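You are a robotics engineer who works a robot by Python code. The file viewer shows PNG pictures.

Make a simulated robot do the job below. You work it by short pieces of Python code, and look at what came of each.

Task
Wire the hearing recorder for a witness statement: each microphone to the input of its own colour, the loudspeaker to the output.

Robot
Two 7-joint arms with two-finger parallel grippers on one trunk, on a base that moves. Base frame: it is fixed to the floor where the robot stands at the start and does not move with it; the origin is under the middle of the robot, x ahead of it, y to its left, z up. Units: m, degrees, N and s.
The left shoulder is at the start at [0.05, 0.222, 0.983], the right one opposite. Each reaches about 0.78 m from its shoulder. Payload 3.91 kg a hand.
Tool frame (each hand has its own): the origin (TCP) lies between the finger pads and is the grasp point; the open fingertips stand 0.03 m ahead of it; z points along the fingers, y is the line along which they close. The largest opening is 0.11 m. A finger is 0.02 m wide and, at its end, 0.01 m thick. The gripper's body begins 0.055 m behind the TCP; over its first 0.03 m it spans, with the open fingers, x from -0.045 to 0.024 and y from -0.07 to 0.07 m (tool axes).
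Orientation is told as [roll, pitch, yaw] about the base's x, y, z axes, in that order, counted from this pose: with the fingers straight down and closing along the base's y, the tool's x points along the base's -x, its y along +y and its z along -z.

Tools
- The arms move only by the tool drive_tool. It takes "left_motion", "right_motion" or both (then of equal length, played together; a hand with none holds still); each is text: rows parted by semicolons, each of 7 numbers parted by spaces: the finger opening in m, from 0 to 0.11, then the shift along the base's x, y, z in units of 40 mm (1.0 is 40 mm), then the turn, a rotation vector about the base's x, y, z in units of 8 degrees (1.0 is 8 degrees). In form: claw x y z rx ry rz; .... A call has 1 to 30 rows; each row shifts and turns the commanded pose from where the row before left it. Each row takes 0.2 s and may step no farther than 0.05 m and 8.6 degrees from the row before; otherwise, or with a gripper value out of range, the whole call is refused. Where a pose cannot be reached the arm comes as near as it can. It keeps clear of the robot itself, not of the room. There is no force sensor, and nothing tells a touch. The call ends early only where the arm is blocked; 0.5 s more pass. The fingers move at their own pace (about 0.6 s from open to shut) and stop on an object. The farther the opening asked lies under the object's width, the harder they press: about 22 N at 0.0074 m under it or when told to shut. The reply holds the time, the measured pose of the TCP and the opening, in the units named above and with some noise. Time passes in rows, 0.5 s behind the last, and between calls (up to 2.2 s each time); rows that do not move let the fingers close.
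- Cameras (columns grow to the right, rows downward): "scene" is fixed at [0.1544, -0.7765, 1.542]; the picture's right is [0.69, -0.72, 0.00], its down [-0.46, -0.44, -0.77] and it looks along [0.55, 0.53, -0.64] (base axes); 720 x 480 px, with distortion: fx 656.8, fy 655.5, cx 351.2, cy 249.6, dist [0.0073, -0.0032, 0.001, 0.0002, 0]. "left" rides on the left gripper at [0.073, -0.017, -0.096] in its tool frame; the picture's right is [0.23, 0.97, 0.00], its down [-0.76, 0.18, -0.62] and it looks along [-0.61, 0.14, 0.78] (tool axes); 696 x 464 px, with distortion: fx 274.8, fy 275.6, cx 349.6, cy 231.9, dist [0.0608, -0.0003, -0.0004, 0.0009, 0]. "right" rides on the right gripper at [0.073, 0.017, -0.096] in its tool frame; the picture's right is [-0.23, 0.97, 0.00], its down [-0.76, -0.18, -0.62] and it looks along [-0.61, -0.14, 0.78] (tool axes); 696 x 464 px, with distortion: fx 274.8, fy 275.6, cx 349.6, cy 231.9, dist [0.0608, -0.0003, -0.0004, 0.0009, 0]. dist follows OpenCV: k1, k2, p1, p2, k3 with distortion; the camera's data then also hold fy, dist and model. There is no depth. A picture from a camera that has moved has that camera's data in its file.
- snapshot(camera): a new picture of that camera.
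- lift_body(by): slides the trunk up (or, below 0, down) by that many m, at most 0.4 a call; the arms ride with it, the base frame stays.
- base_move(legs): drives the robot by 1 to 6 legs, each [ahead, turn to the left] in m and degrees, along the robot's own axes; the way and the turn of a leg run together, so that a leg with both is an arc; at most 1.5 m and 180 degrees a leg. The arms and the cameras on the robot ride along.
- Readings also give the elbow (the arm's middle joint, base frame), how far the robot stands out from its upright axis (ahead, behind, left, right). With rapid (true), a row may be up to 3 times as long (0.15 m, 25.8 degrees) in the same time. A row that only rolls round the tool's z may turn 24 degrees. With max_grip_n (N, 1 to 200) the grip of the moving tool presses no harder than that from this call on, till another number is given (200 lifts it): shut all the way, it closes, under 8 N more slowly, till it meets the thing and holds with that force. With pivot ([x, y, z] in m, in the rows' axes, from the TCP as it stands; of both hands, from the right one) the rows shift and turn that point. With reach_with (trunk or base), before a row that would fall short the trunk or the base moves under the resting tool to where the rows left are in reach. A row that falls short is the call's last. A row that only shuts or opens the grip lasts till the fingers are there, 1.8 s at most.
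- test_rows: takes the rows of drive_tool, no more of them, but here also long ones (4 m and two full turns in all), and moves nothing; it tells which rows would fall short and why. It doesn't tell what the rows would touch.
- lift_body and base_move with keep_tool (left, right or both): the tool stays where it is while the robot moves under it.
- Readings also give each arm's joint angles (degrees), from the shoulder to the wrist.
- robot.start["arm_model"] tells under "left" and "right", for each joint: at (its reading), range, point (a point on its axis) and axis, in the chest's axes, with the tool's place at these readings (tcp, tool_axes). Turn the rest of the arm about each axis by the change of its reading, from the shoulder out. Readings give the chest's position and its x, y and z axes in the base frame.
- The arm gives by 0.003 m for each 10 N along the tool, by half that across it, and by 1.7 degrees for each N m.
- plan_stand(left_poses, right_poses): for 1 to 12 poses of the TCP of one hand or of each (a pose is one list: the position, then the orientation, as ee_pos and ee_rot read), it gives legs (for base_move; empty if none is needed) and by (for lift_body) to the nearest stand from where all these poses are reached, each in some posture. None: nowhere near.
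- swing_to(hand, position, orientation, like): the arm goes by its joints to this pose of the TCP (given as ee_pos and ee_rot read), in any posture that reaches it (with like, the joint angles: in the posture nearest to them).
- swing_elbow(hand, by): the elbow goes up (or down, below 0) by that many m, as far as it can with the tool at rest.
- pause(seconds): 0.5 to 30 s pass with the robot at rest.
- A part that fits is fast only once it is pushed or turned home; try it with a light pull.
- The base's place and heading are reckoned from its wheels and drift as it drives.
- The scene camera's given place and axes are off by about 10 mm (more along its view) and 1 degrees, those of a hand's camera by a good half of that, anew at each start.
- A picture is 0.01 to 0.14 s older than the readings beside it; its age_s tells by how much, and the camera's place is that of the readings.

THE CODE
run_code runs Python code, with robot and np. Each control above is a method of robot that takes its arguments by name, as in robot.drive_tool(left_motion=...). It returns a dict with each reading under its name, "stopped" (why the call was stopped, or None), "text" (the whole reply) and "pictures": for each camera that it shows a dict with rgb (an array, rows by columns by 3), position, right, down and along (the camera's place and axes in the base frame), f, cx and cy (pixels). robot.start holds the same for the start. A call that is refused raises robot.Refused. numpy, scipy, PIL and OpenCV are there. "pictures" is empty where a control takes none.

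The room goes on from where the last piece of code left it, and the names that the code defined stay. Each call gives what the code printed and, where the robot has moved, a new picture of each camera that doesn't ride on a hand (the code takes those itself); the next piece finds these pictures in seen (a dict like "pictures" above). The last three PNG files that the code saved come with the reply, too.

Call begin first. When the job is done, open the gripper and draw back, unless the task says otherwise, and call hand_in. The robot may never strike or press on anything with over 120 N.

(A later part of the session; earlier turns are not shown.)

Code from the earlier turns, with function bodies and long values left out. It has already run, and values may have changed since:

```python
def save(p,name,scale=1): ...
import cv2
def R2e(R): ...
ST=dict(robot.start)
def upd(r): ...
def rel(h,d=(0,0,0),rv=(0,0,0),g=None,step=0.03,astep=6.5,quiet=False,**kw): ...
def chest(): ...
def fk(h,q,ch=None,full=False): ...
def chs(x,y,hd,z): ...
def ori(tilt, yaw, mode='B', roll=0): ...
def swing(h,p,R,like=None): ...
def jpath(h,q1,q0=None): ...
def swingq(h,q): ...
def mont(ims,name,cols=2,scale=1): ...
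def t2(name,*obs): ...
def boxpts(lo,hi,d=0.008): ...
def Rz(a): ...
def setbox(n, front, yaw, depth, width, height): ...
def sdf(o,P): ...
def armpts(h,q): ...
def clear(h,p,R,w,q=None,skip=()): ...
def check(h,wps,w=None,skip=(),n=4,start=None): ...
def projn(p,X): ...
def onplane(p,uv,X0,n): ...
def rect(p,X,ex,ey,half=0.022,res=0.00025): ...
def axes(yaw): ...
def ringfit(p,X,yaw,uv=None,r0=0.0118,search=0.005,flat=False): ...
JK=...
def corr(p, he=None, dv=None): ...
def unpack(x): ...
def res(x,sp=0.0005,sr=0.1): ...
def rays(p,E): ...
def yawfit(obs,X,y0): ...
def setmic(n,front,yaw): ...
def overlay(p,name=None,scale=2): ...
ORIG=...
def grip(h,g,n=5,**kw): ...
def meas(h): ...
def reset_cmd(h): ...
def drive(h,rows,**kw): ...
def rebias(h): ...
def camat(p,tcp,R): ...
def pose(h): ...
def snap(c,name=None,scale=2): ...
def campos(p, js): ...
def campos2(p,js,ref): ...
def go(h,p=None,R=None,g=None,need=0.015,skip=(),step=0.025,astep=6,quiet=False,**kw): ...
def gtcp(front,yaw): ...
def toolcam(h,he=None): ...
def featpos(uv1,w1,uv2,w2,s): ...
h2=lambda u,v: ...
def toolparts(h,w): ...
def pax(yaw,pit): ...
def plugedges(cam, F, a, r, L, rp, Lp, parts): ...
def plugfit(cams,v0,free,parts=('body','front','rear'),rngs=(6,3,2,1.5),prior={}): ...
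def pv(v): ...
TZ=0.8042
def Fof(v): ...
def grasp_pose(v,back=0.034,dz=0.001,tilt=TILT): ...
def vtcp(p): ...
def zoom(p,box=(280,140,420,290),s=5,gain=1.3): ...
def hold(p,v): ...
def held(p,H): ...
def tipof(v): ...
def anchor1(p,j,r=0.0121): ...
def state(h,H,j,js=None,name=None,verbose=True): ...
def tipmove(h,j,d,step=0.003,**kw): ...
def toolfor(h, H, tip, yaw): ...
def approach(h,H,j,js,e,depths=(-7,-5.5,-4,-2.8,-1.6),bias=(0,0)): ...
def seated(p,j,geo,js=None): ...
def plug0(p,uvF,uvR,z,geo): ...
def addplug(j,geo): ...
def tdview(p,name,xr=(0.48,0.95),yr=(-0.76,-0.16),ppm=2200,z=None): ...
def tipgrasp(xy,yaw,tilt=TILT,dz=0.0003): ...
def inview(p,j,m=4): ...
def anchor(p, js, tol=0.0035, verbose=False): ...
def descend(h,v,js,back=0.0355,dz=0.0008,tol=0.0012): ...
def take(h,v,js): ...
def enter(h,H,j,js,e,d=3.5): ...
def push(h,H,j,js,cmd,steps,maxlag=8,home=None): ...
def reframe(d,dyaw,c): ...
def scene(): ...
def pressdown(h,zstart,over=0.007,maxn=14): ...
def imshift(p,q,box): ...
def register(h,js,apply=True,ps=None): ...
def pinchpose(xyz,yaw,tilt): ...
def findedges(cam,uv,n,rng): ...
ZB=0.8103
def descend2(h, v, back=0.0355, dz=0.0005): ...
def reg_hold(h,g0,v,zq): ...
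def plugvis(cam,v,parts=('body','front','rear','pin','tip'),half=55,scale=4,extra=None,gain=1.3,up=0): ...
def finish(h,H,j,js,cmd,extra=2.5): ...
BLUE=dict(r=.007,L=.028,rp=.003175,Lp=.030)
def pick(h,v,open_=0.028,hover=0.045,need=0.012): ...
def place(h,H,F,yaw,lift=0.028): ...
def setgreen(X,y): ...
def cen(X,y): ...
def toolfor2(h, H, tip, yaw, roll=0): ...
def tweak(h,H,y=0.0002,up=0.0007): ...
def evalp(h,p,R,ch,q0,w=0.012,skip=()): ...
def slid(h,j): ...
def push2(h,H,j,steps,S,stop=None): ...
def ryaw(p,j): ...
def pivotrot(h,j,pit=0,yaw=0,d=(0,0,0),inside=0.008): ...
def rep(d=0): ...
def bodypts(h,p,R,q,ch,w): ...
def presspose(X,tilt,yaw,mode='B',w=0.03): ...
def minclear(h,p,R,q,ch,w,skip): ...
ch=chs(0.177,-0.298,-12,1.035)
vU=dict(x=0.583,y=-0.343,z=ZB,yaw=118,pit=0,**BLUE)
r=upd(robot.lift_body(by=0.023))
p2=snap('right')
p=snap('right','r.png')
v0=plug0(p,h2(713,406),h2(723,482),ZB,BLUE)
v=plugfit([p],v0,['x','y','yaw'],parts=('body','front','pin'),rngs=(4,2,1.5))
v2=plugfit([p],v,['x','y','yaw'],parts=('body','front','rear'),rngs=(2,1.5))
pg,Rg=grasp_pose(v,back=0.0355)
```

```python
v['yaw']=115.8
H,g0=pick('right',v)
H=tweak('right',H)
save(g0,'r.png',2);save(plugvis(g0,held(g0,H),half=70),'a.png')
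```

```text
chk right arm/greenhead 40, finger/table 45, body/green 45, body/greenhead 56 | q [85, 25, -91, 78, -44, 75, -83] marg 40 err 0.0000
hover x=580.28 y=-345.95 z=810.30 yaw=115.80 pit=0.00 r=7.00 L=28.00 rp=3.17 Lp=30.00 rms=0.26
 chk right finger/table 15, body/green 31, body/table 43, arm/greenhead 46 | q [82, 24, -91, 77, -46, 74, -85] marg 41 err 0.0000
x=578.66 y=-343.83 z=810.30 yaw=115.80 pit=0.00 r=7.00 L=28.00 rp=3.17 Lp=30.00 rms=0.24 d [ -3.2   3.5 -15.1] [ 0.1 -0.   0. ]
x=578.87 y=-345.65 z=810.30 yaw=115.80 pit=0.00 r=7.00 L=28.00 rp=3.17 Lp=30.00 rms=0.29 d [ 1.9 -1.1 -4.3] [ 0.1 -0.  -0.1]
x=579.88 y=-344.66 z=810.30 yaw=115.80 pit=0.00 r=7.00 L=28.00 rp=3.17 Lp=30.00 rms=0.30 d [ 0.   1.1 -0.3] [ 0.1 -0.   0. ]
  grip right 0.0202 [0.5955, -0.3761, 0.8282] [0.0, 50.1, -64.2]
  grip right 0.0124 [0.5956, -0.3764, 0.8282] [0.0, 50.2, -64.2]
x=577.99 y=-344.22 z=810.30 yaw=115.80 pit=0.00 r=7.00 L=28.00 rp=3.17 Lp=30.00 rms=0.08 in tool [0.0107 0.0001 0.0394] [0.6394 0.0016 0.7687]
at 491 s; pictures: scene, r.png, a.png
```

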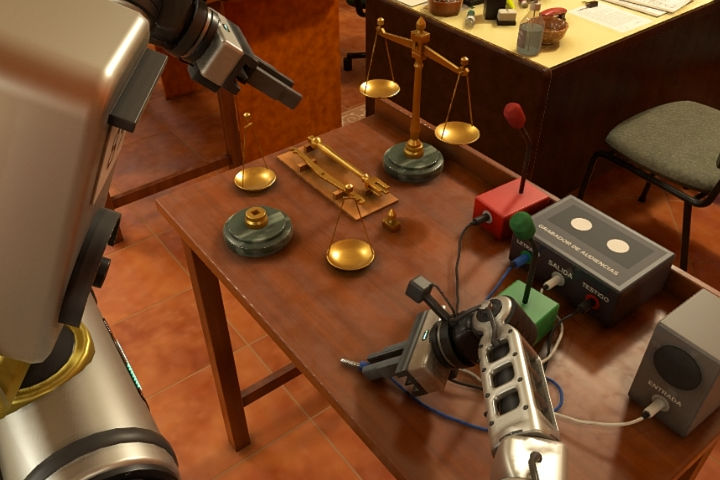

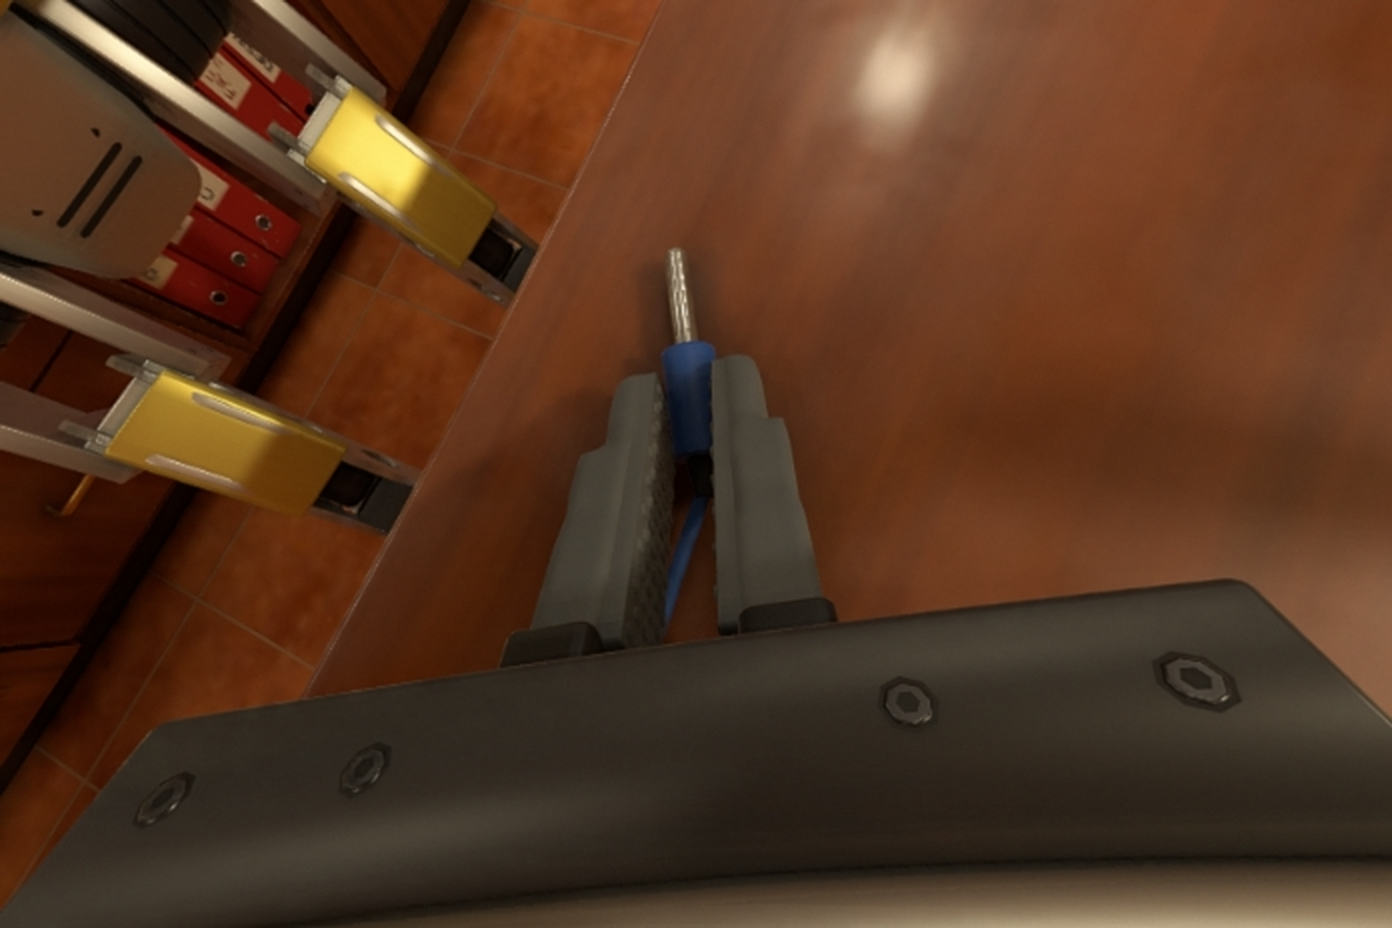

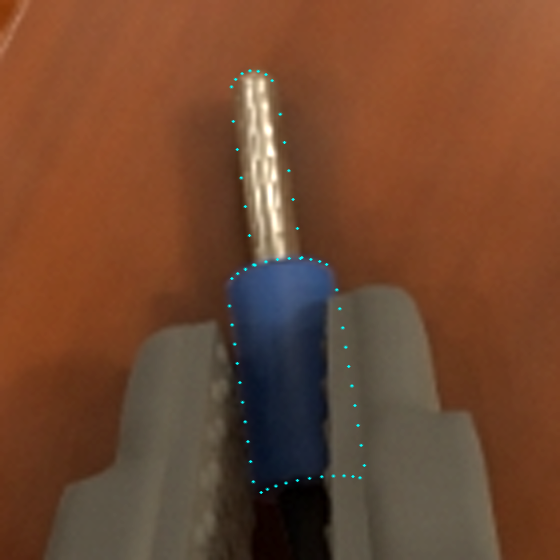

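```python
j='green';jsG=('green',);a,ex,ez=axes(JK[j][1])
rel('right',(0,0,0.012),step=0.006,quiet=True)
go('right',[0.597,-0.376,0.858],ori(50,114),need=0.012,step=0.012)
go('right',[0.615,-0.385,0.86],ori(50,70),need=0.012,step=0.015,astep=5)
go('right',[0.625,-0.41,0.86],ori(50,30),need=0.012,step=0.015,astep=5)
go('right',*toolfor2('right',H,JK[j][0]-a*0.03+[0,0,0.002],JK[j][1],0),need=0.012,step=0.012,astep=5)
e,v,q,im=state('right',H,j,jsG,name='a.png');overlay(q,'r.png');pl=snap('left','l.png')
```

```text
chk right finger/table 30, body/green 38, arm/greenhead 48, body/table 58 | q [83, 25, -91, 78, -46, 73, -82] marg 42 err 0.0000
  at [ 0.5979 -0.3769  0.8586] dp [ 0.9 -0.9  0.6] [-0.   0.1 -0. ] w 0.0124 J [84, 25, -91, 78, -45, 73, -82] elbz 1.0073 chz 1.0398
 chk right finger/table 31, body/green 40, body/table 59, arm/greenhead 60 | q [88, 39, -99, 105, -72, 34, -28] marg 39 err 0.0000
  at [ 0.6151 -0.3836  0.8606] dp [0.1 1.4 0.6] [ 0.3 -0.1  0.1] w 0.0124 J [96, 38, -108, 106, -65, 28, -31] elbz 1.0548 chz 1.0341
 chk right finger/table 32, body/table 60, finger/green 70, body/green 78 | q [88, 39, -98, 121, -138, 48, 59] marg 23 err 0.0000
  at [ 0.623  -0.4089  0.8608] dp [-2.   1.1  0.8] [0.1 0.  0.2] w 0.0123 J [97, 38, -108, 121, -139, 44, 66] elbz 1.0548 chz 1.032
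 chk right finger/table 26, body/table 54, finger/green 66, cam/greenhead 99 | q [87, 33, -99, 122, -149, 77, 89] marg 15 err 0.0000
  at [ 0.6301 -0.4537  0.8519] dp [-0.8 -0.4 -2. ] [0.2 0.1 0. ] w 0.0123 J [89, 33, -103, 122, -149, 75, 92] elbz 1.0327 chz 1.0402
tip: depth -31.41 right 1.69 up -0.83 | yaw -0.0 pit -0.3 | slip fwd -0.26 right -0.26 | vis-meas [-0.3  0.3 -0.2] w 0.0123
at 499 s; pictures: scene, a.png, r.png, l.png
```

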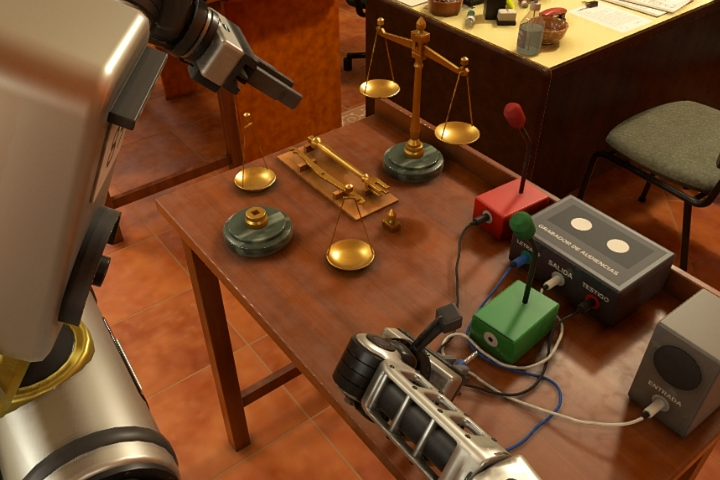

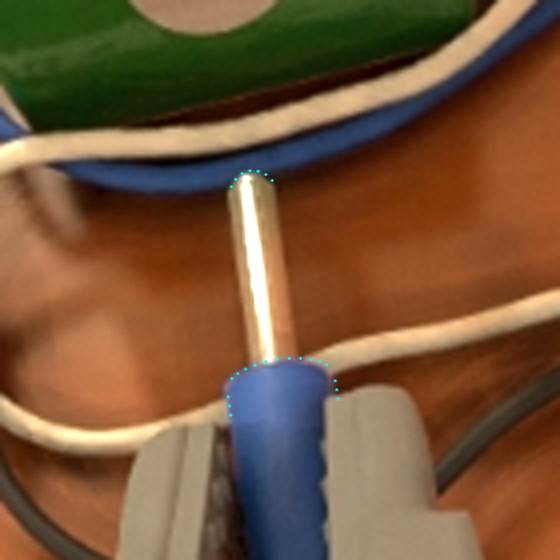

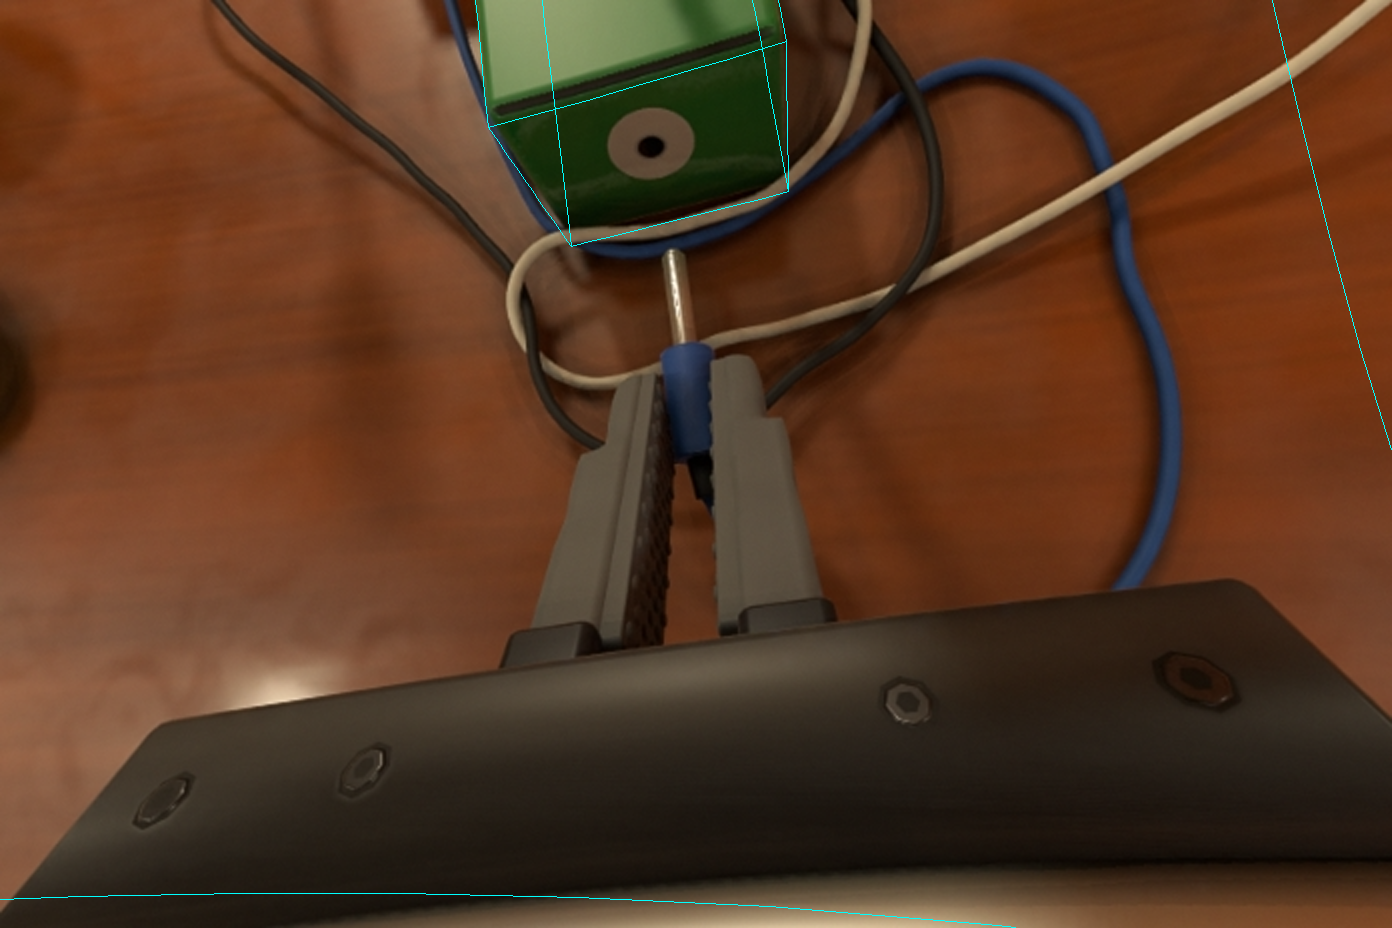

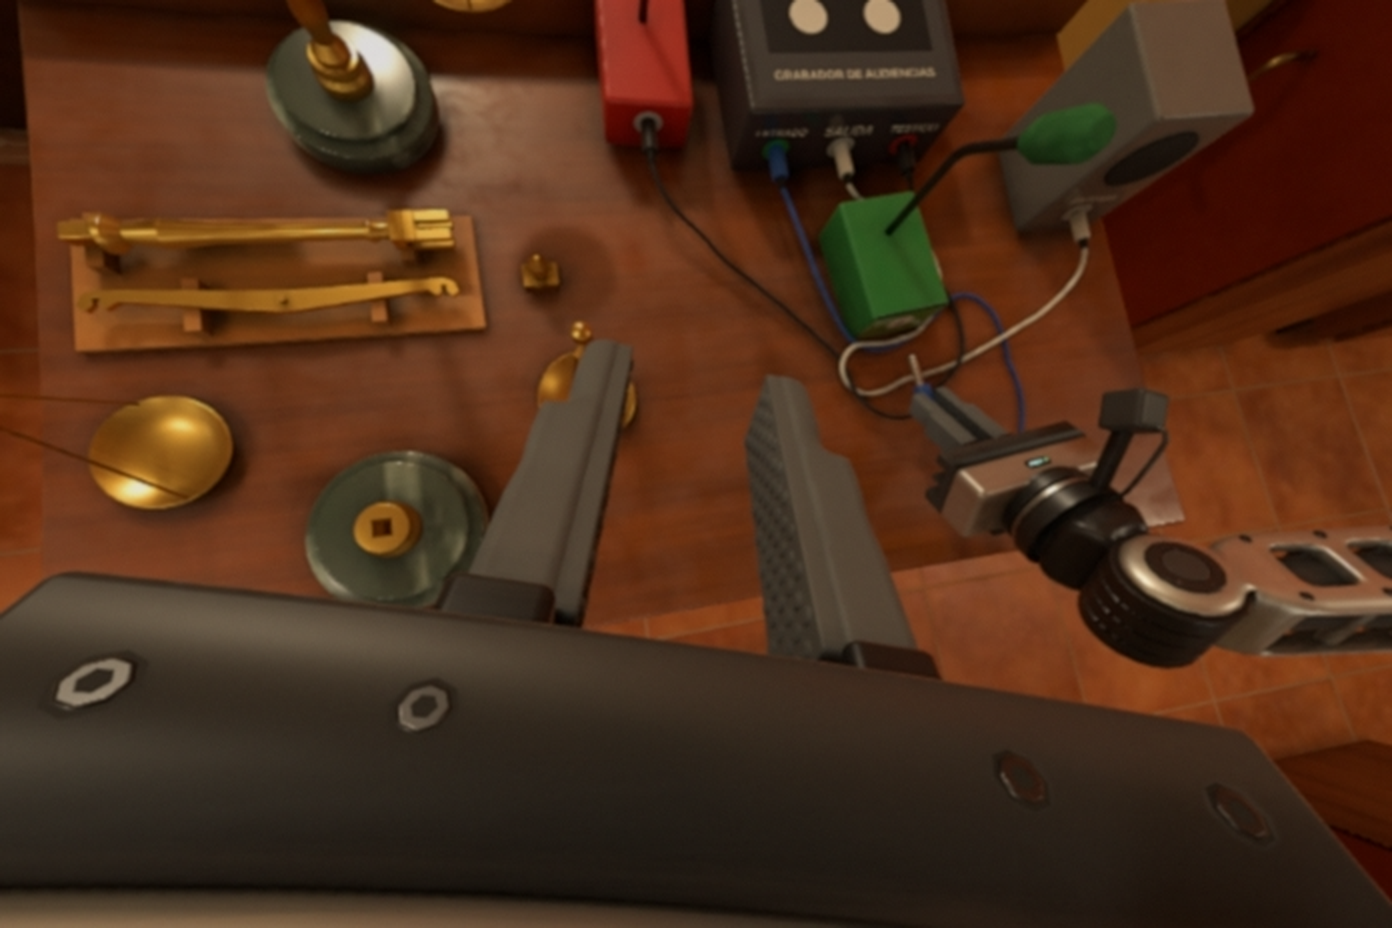

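```python
X=[0.791,-0.435,TZ+.051]
pP,RP=presspose(X,50,-70,w=0.008);print(pP,R2e(RP),ST['left_joint angles'])
WL=[(np.array([0.75,-0.30,1.10]),ori(50,-55)),(np.array([0.775,-0.345,1.0]),RP),(np.array([0.778,-0.385,0.92]),RP),(pP+[0,0,0.012],RP),(pP,RP)]
for k in range(1,len(WL)+1): check('left',WL[:k],w=0.008,n=7)
```

```text
[ 0.7852 -0.4191  0.8786] [  0.  50. 110.] [133.6, 63.4, -82.9, 119.5, -83.7, 85.5, 46.8]
 chk left finger/greenhead 122, finger/greenneck2 148, body/knob 157, finger/knob 169, body/hanger 176, body/hangerb 181, body/greenhead 183 | q [107, 42, -80, 89, -83, 62, 8] marg 26 err 0.0000
 chk left finger/greenhead 66, finger/greenneck2 74, finger/greenneck 89, arm/knob 106, body/knob 106, body/greenhead 108, body/hanger 118 | q [92, 35, -78, 79, -77, 55, -17] marg 26 err 0.0000
 chk left finger/greenneck 42, arm/knob 44, finger/green 44, finger/greenneck2 55, cam/greenhead 57, arm/hangerb 61, finger/greenhead 65 | q [84, 30, -81, 76, -83, 47, -17] marg 26 err 0.0000
 chk left finger/greenneck 8, finger/green 12, cam/greenhead 22, cam/greenneck2 31, arm/knob 33, arm/hangerb 46, arm/hanger 50 | q [82, 23, -81, 69, -85, 44, -18] marg 26 err 0.0000
 chk left finger/green 0, finger/greenneck 8, cam/greenhead 22, arm/knob 27, cam/greenneck2 29, arm/hangerb 38, arm/hanger 42 | q [80, 23, -81, 69, -86, 43, -19] marg 26 err 0.0000
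at 499 s; pictures: none, as the robot has not moved
```

```python
go('left',*WL[0],g=0.008,need=0.02,step=0.03)
go('left',*WL[1],need=0.02,step=0.025)
go('left',*WL[2],need=0.02,step=0.02)
pl=snap('left');overlay(pl,'l.png');p=snap('right','r.png')
print(ST['left_elbow'],fk('left',ST['left_joint angles'],None,True)[2][3])
```

```text
chk left finger/greenhead 116, finger/greenneck2 144, body/knob 157, finger/knob 165 | q [107, 42, -80, 89, -83, 62, 8] marg 26 err 0.0000
  at [ 0.7522 -0.3018  1.1015] dp [ 2.2 -1.8  1.5] [-0.   0.1  0.2] w 0.0089 J [110, 42, -83, 89, -81, 60, 8] elbz 1.1195 chz 1.0402
 chk left finger/greenhead 66, finger/greenneck2 74, finger/greenneck 89, body/knob 106 | q [94, 35, -80, 79, -76, 54, -18] marg 56 err 0.0000
  at [ 0.7738 -0.3416  0.9987] dp [-1.2  3.4 -1.3] [-0.  -0.   0.1] w 0.0089 J [94, 36, -81, 80, -75, 53, -18] elbz 1.0645 chz 1.0402
 chk left finger/greenneck 42, finger/green 44, arm/knob 45, finger/greenneck2 56 | q [86, 30, -83, 76, -81, 45, -17] marg 53 err 0.0000
  at [ 0.7753 -0.3833  0.9184] dp [-2.7  1.7 -1.6] [ 0.  -0.1 -0.2] w 0.0089 J [87, 31, -84, 78, -81, 44, -17] elbz 1.027 chz 1.0402
[0.5611, -0.0124, 1.027] [ 0.5577 -0.0118  1.0263]
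at 504 s; pictures: scene, l.png, r.png
```

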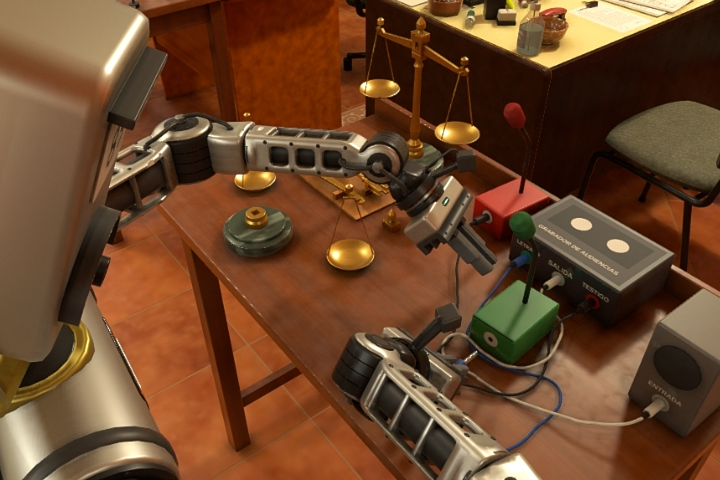

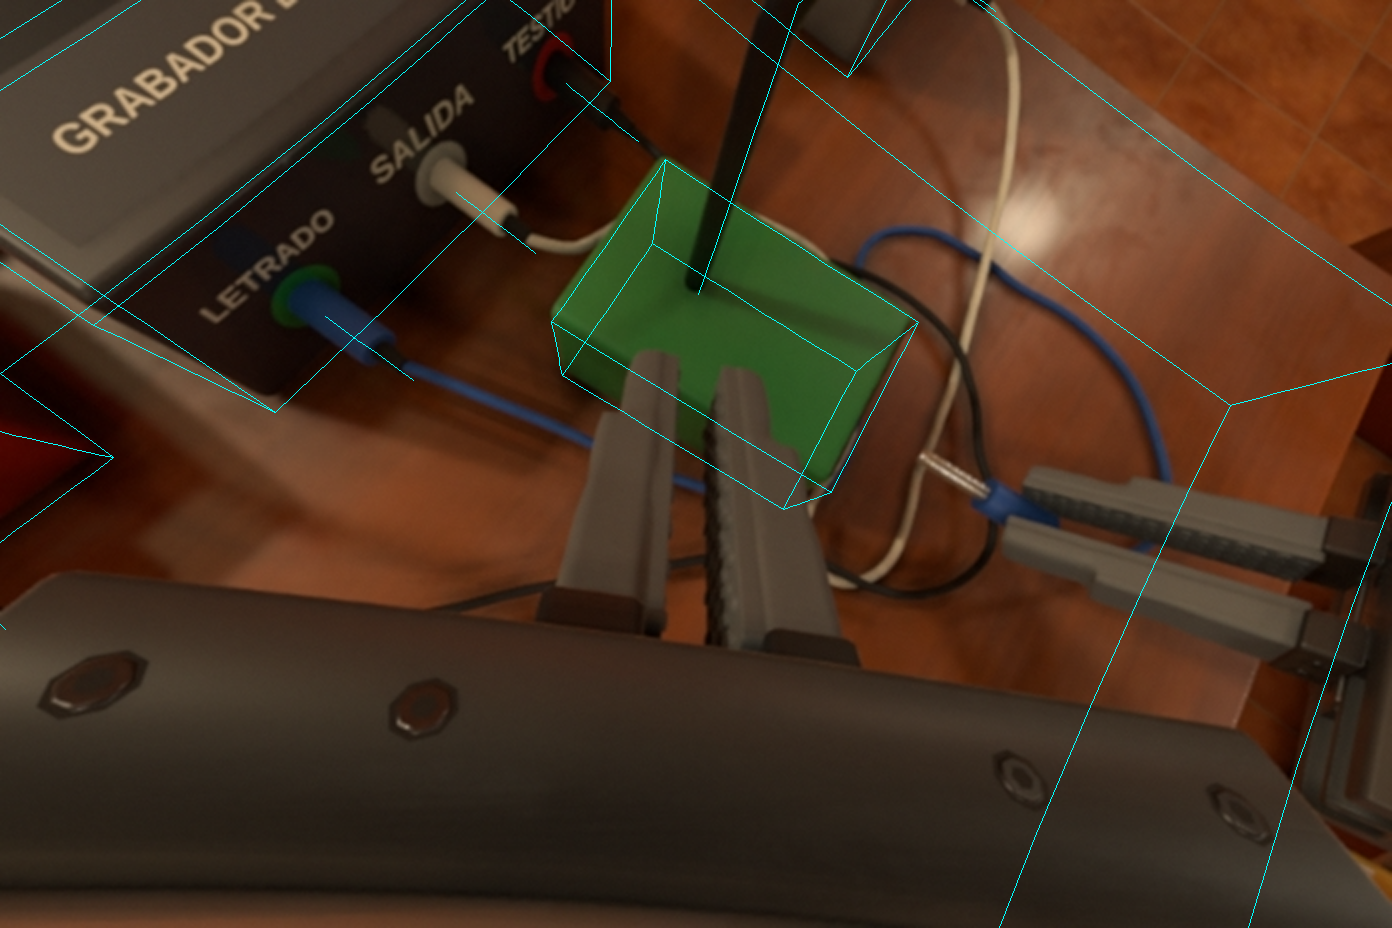

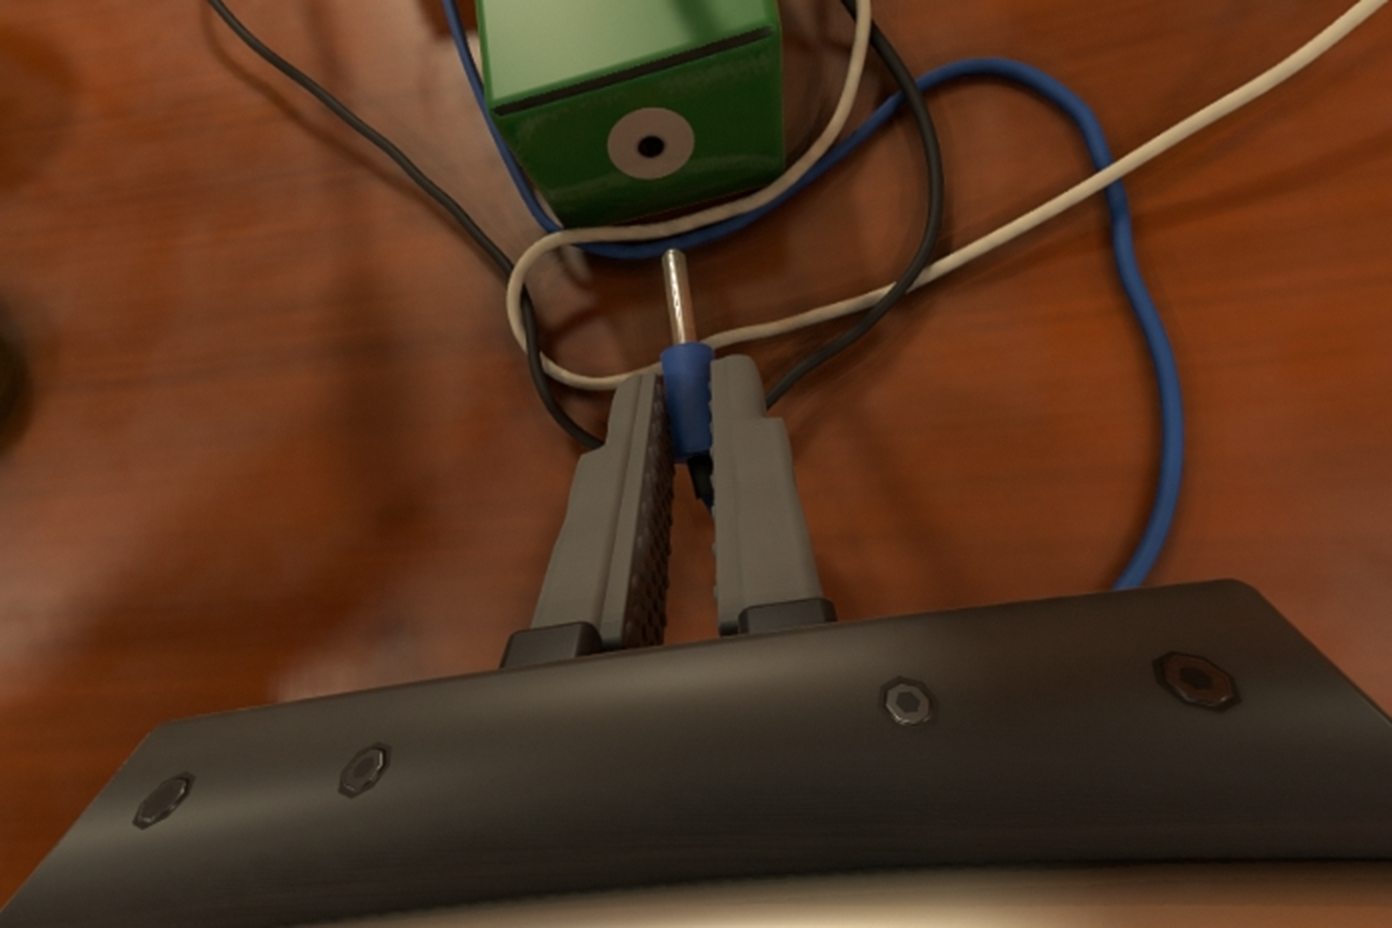

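```python
go('left',pP+[-0.002,-0.002,0.013],RP,need=0.004,step=0.012)
pl=snap('left');overlay(pl,'l.png');sc0=scene();print(ST['left_elbow'])
save(cv2.resize(sc0['rgb'][120:400,300:620],None,fx=3.5,fy=3.5,interpolation=cv2.INTER_CUBIC),'a.png')
```

```text
chk left finger/greenneck 7, finger/green 13, cam/greenhead 19, cam/greenneck2 29 | q [84, 23, -84, 70, -83, 42, -18] marg 46 err 0.0000
  at [ 0.7835 -0.4231  0.8928] dp [ 0.3 -2.   1.2] [ 0.1  0.1 -0.1] w 0.0089 J [84, 23, -85, 70, -82, 42, -18] elbz 1.0191 chz 1.0402
[0.5672, -0.053, 1.0191]
at 506 s; pictures: scene, l.png, a.png
```

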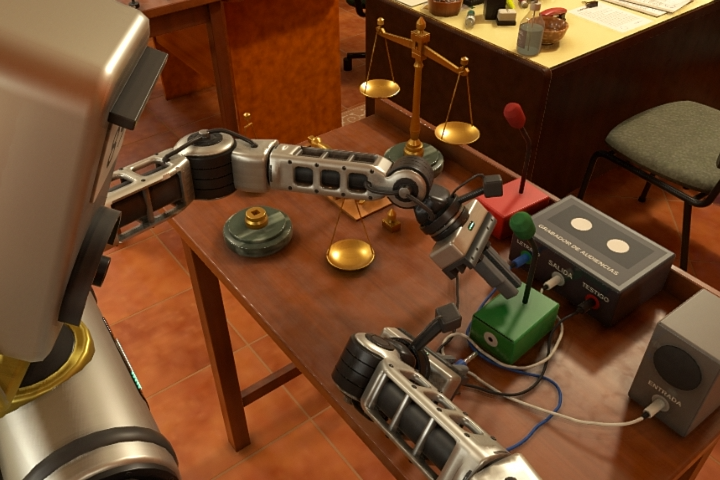

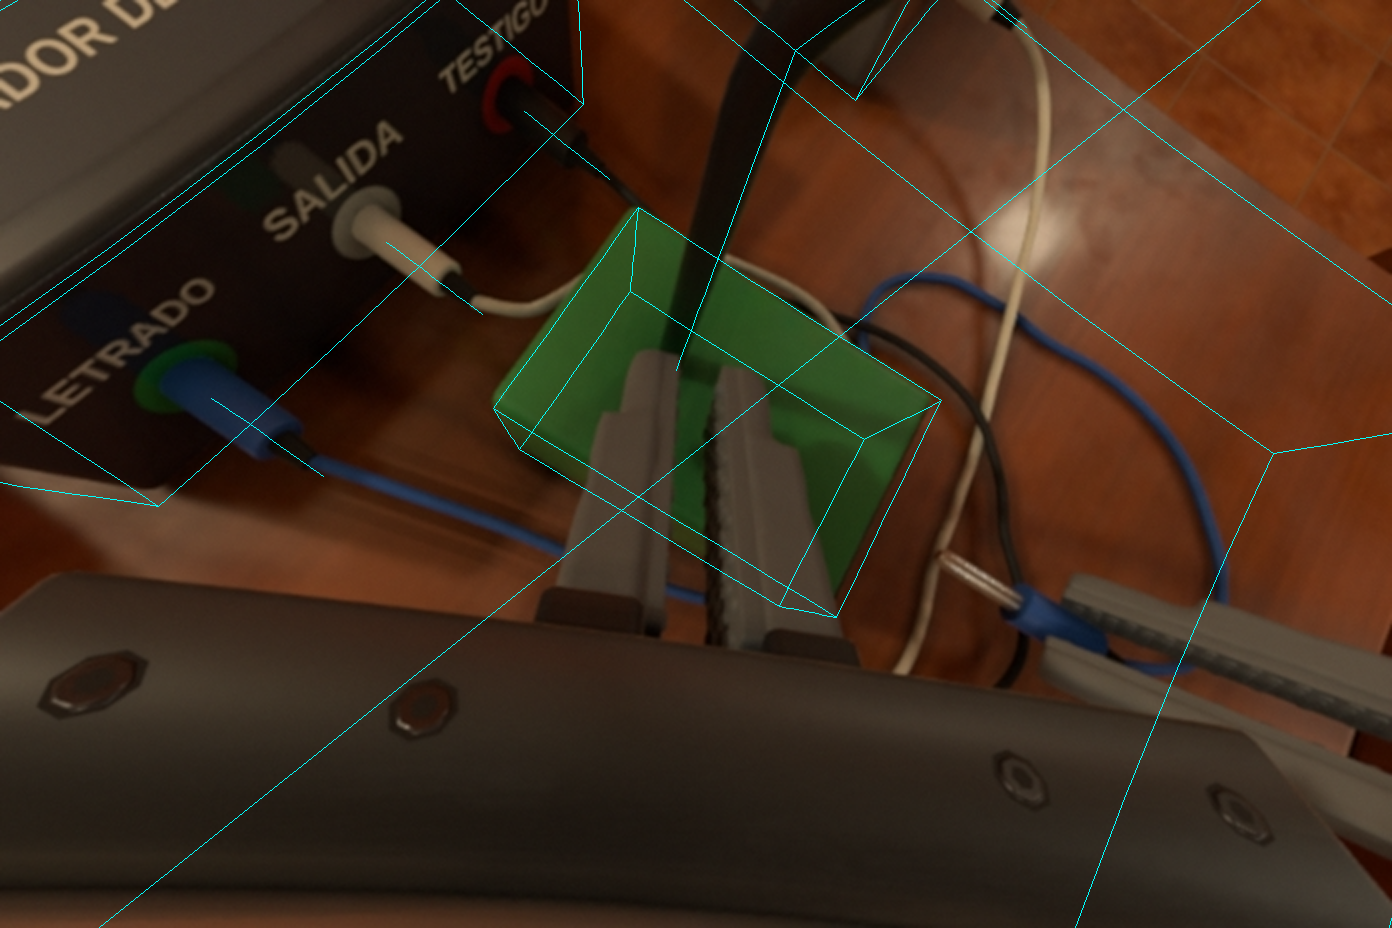

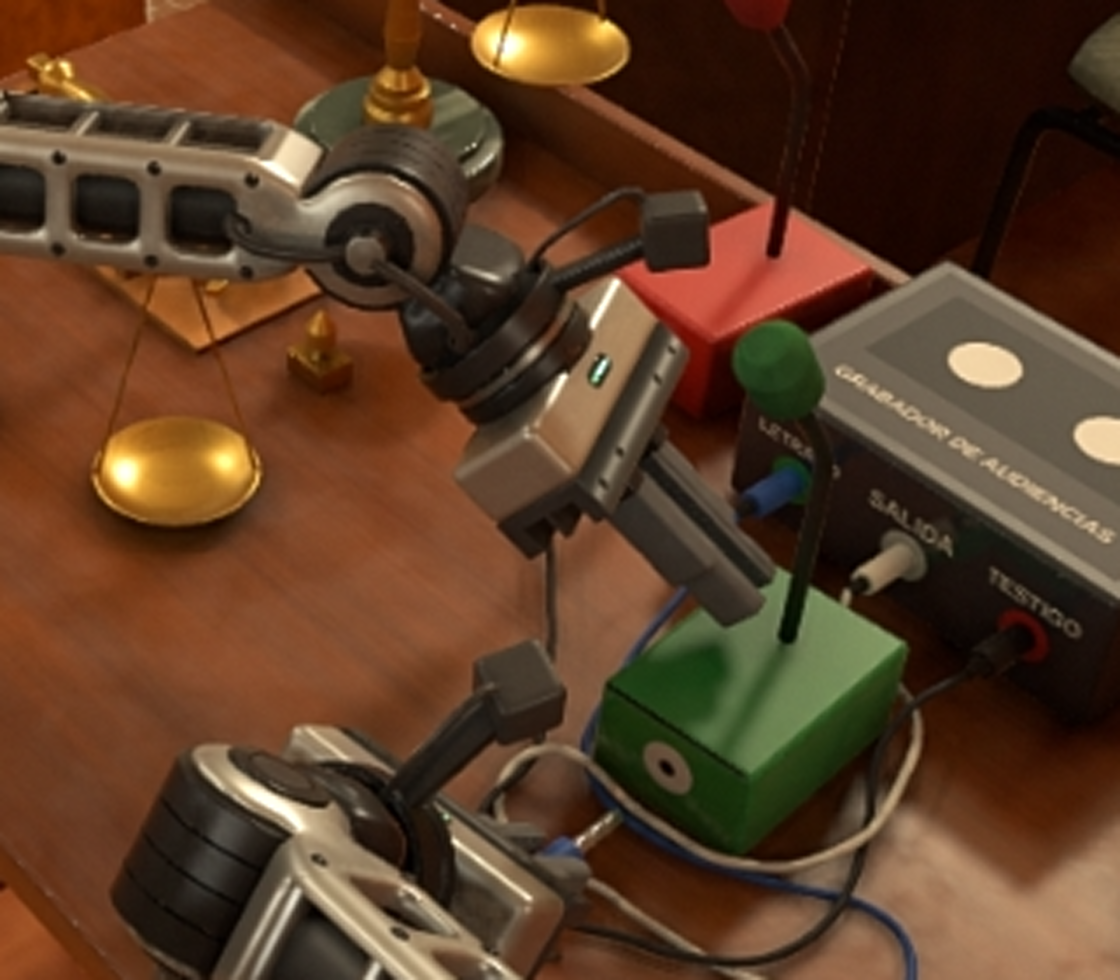

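```python
pr0=snap('right')
rel('left',(-0.004,0,0),quiet=True)
pressdown('left',0.887,over=0.0065,maxn=11)
pl=snap('left','l.png');pr1=snap('right');sc1=scene()
print('mic shift in right picture',imshift(pr0,pr1,(295,45,355,95)),'hanger',imshift(sc0,sc1,(322,232,380,275)))
save(cv2.resize(sc1['rgb'][120:400,300:620],None,fx=3.5,fy=3.5,interpolation=cv2.INTER_CUBIC),'a.png')
```

```text
cmd 0.0 z 0.8873 lag 0.0 [0.2, 49.9, 110.1]
cmd -2.0 z 0.8845 lag -0.4 [0.0, 50.0, 110.2]
cmd -4.0 z 0.8837 lag 0.5 [0.0, 49.9, 110.2]
cmd -6.0 z 0.8815 lag 0.3 [0.1, 49.9, 110.2]
cmd -8.0 z 0.8806 lag 1.4 [0.1, 50.1, 110.1]
cmd -10.0 z 0.8811 lag 3.9 [-0.2, 50.4, 110.0]
cmd -12.0 z 0.8811 lag 5.9 [-0.1, 50.6, 110.2]
mic shift in right picture [ 0.218  -0.1724] hanger [-0.0041 -0.0044]
at 510 s; pictures: scene, l.png, a.png
```

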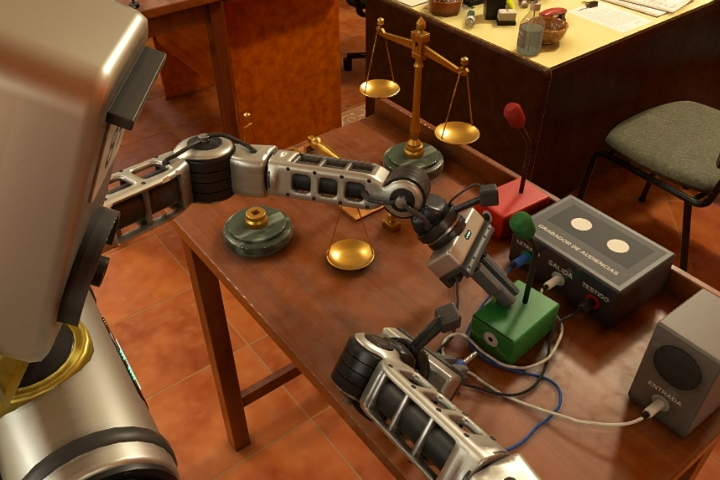

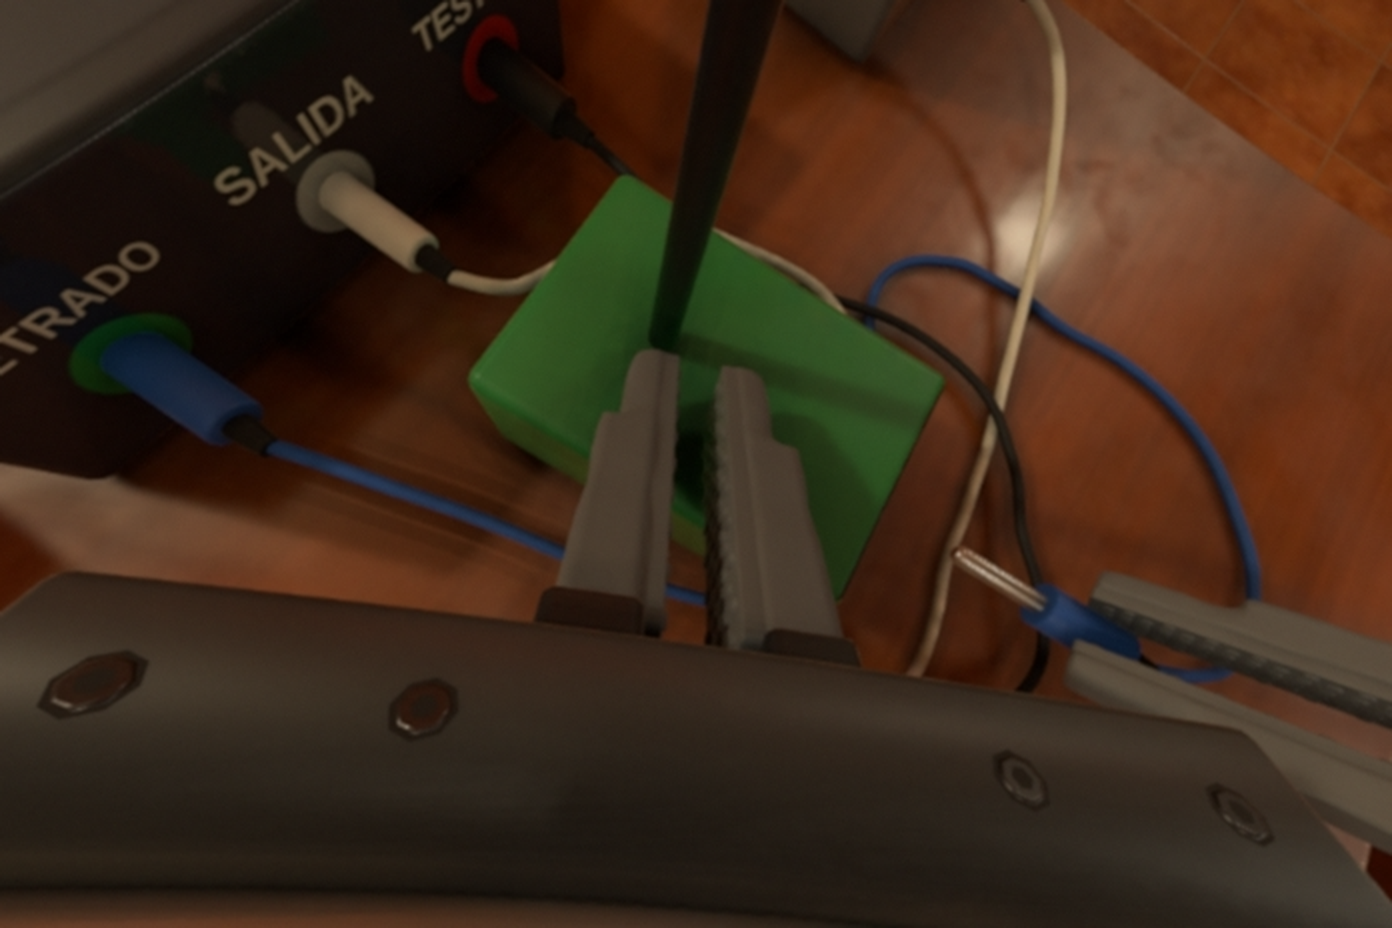

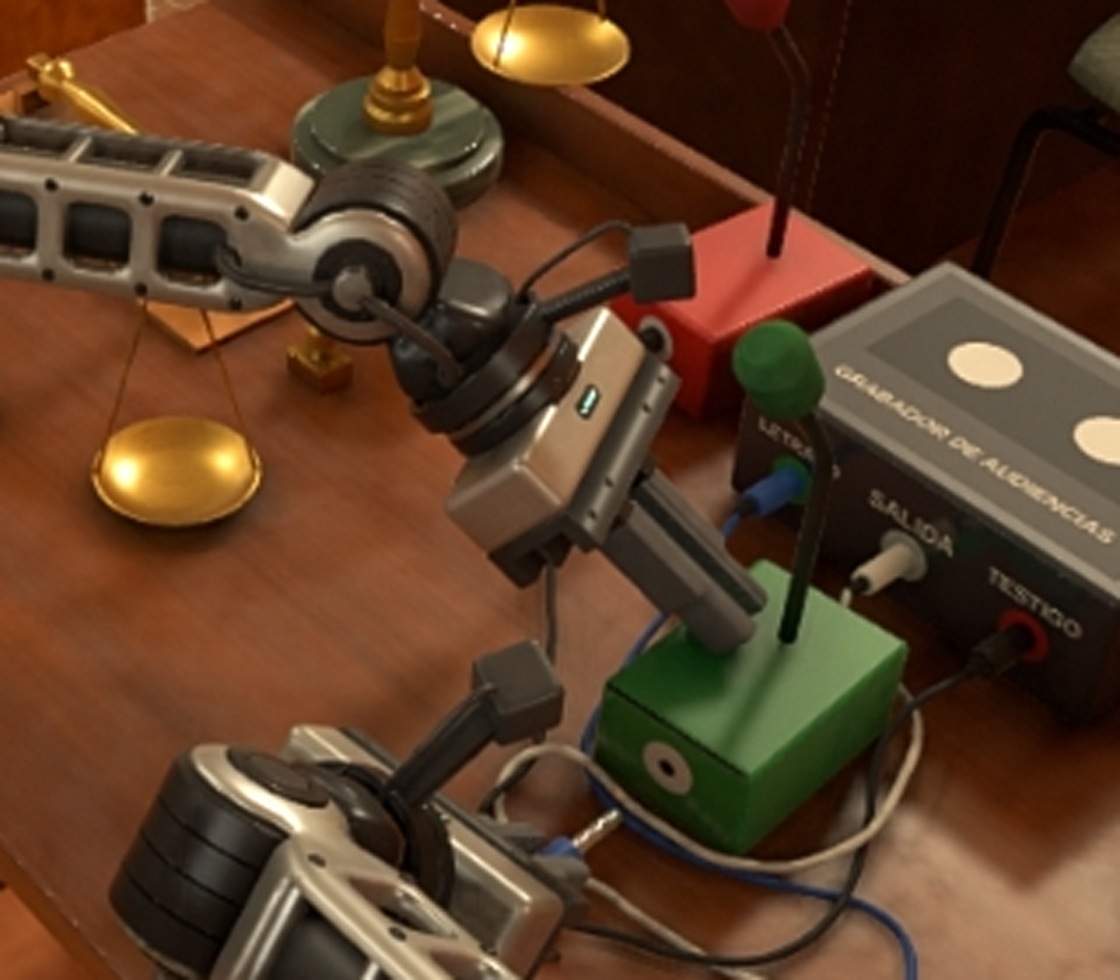

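```python
rel('left',(0,0,-0.001),quiet=True)
e,v,q,im=state('right',H,j,jsG)
check('right',[toolfor2('right',H,JK[j][0]+a*0.03,JK[j][1],0)],n=6)
tipmove('right',j,(-13-e[0],-e[1],-e[2]),step=0.005)
for k in range(2):
    e,v,q,im=state('right',H,j,jsG,name='a.png');f=ringfit(q,*JK[j]);print('r',f['r'],f['q'],'yaw',ryaw(q,j),JK[j][1])
save(q,'r.png',2)
im=tdview(q,None,xr=(0.70,0.85),yr=(-0.52,-0.40),ppm=6000,z=TZ+0.052);save(im,'b.png')
```

```text
tip: depth -32.01 right 1.41 up -0.47 | yaw -0.4 pit -0.2 | slip fwd -0.26 right -0.34 | vis-meas [-0.7  1.   0.1] w 0.0123
 chk right finger/green 6, finger/table 24, hand/otherhand 26, cam/greenhead 48, body/table 52, finger/greenneck 77 | q [89, 29, -102, 107, -146, 66, 86] marg 15 err 0.0000
tip: depth -11.58 right 1.14 up 0.01 | yaw -0.5 pit -0.2 | slip fwd -0.23 right -0.40 | vis-meas [0.7 0.3 0.3] w 0.0123
r 0.012102427288388245 0.06507166128130173 yaw -1.7139581355407374 -1.6940107865973397
tip: depth -11.58 right 1.14 up 0.00 | yaw -0.5 pit -0.2 | slip fwd -0.23 right -0.42 | vis-meas [0.8 0.3 0.3] w 0.0123
r 0.012102522446034403 0.06791310619462898 yaw -1.6856905138208196 -1.6940107865973397
at 512 s; pictures: scene, a.png, r.png, b.png
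```

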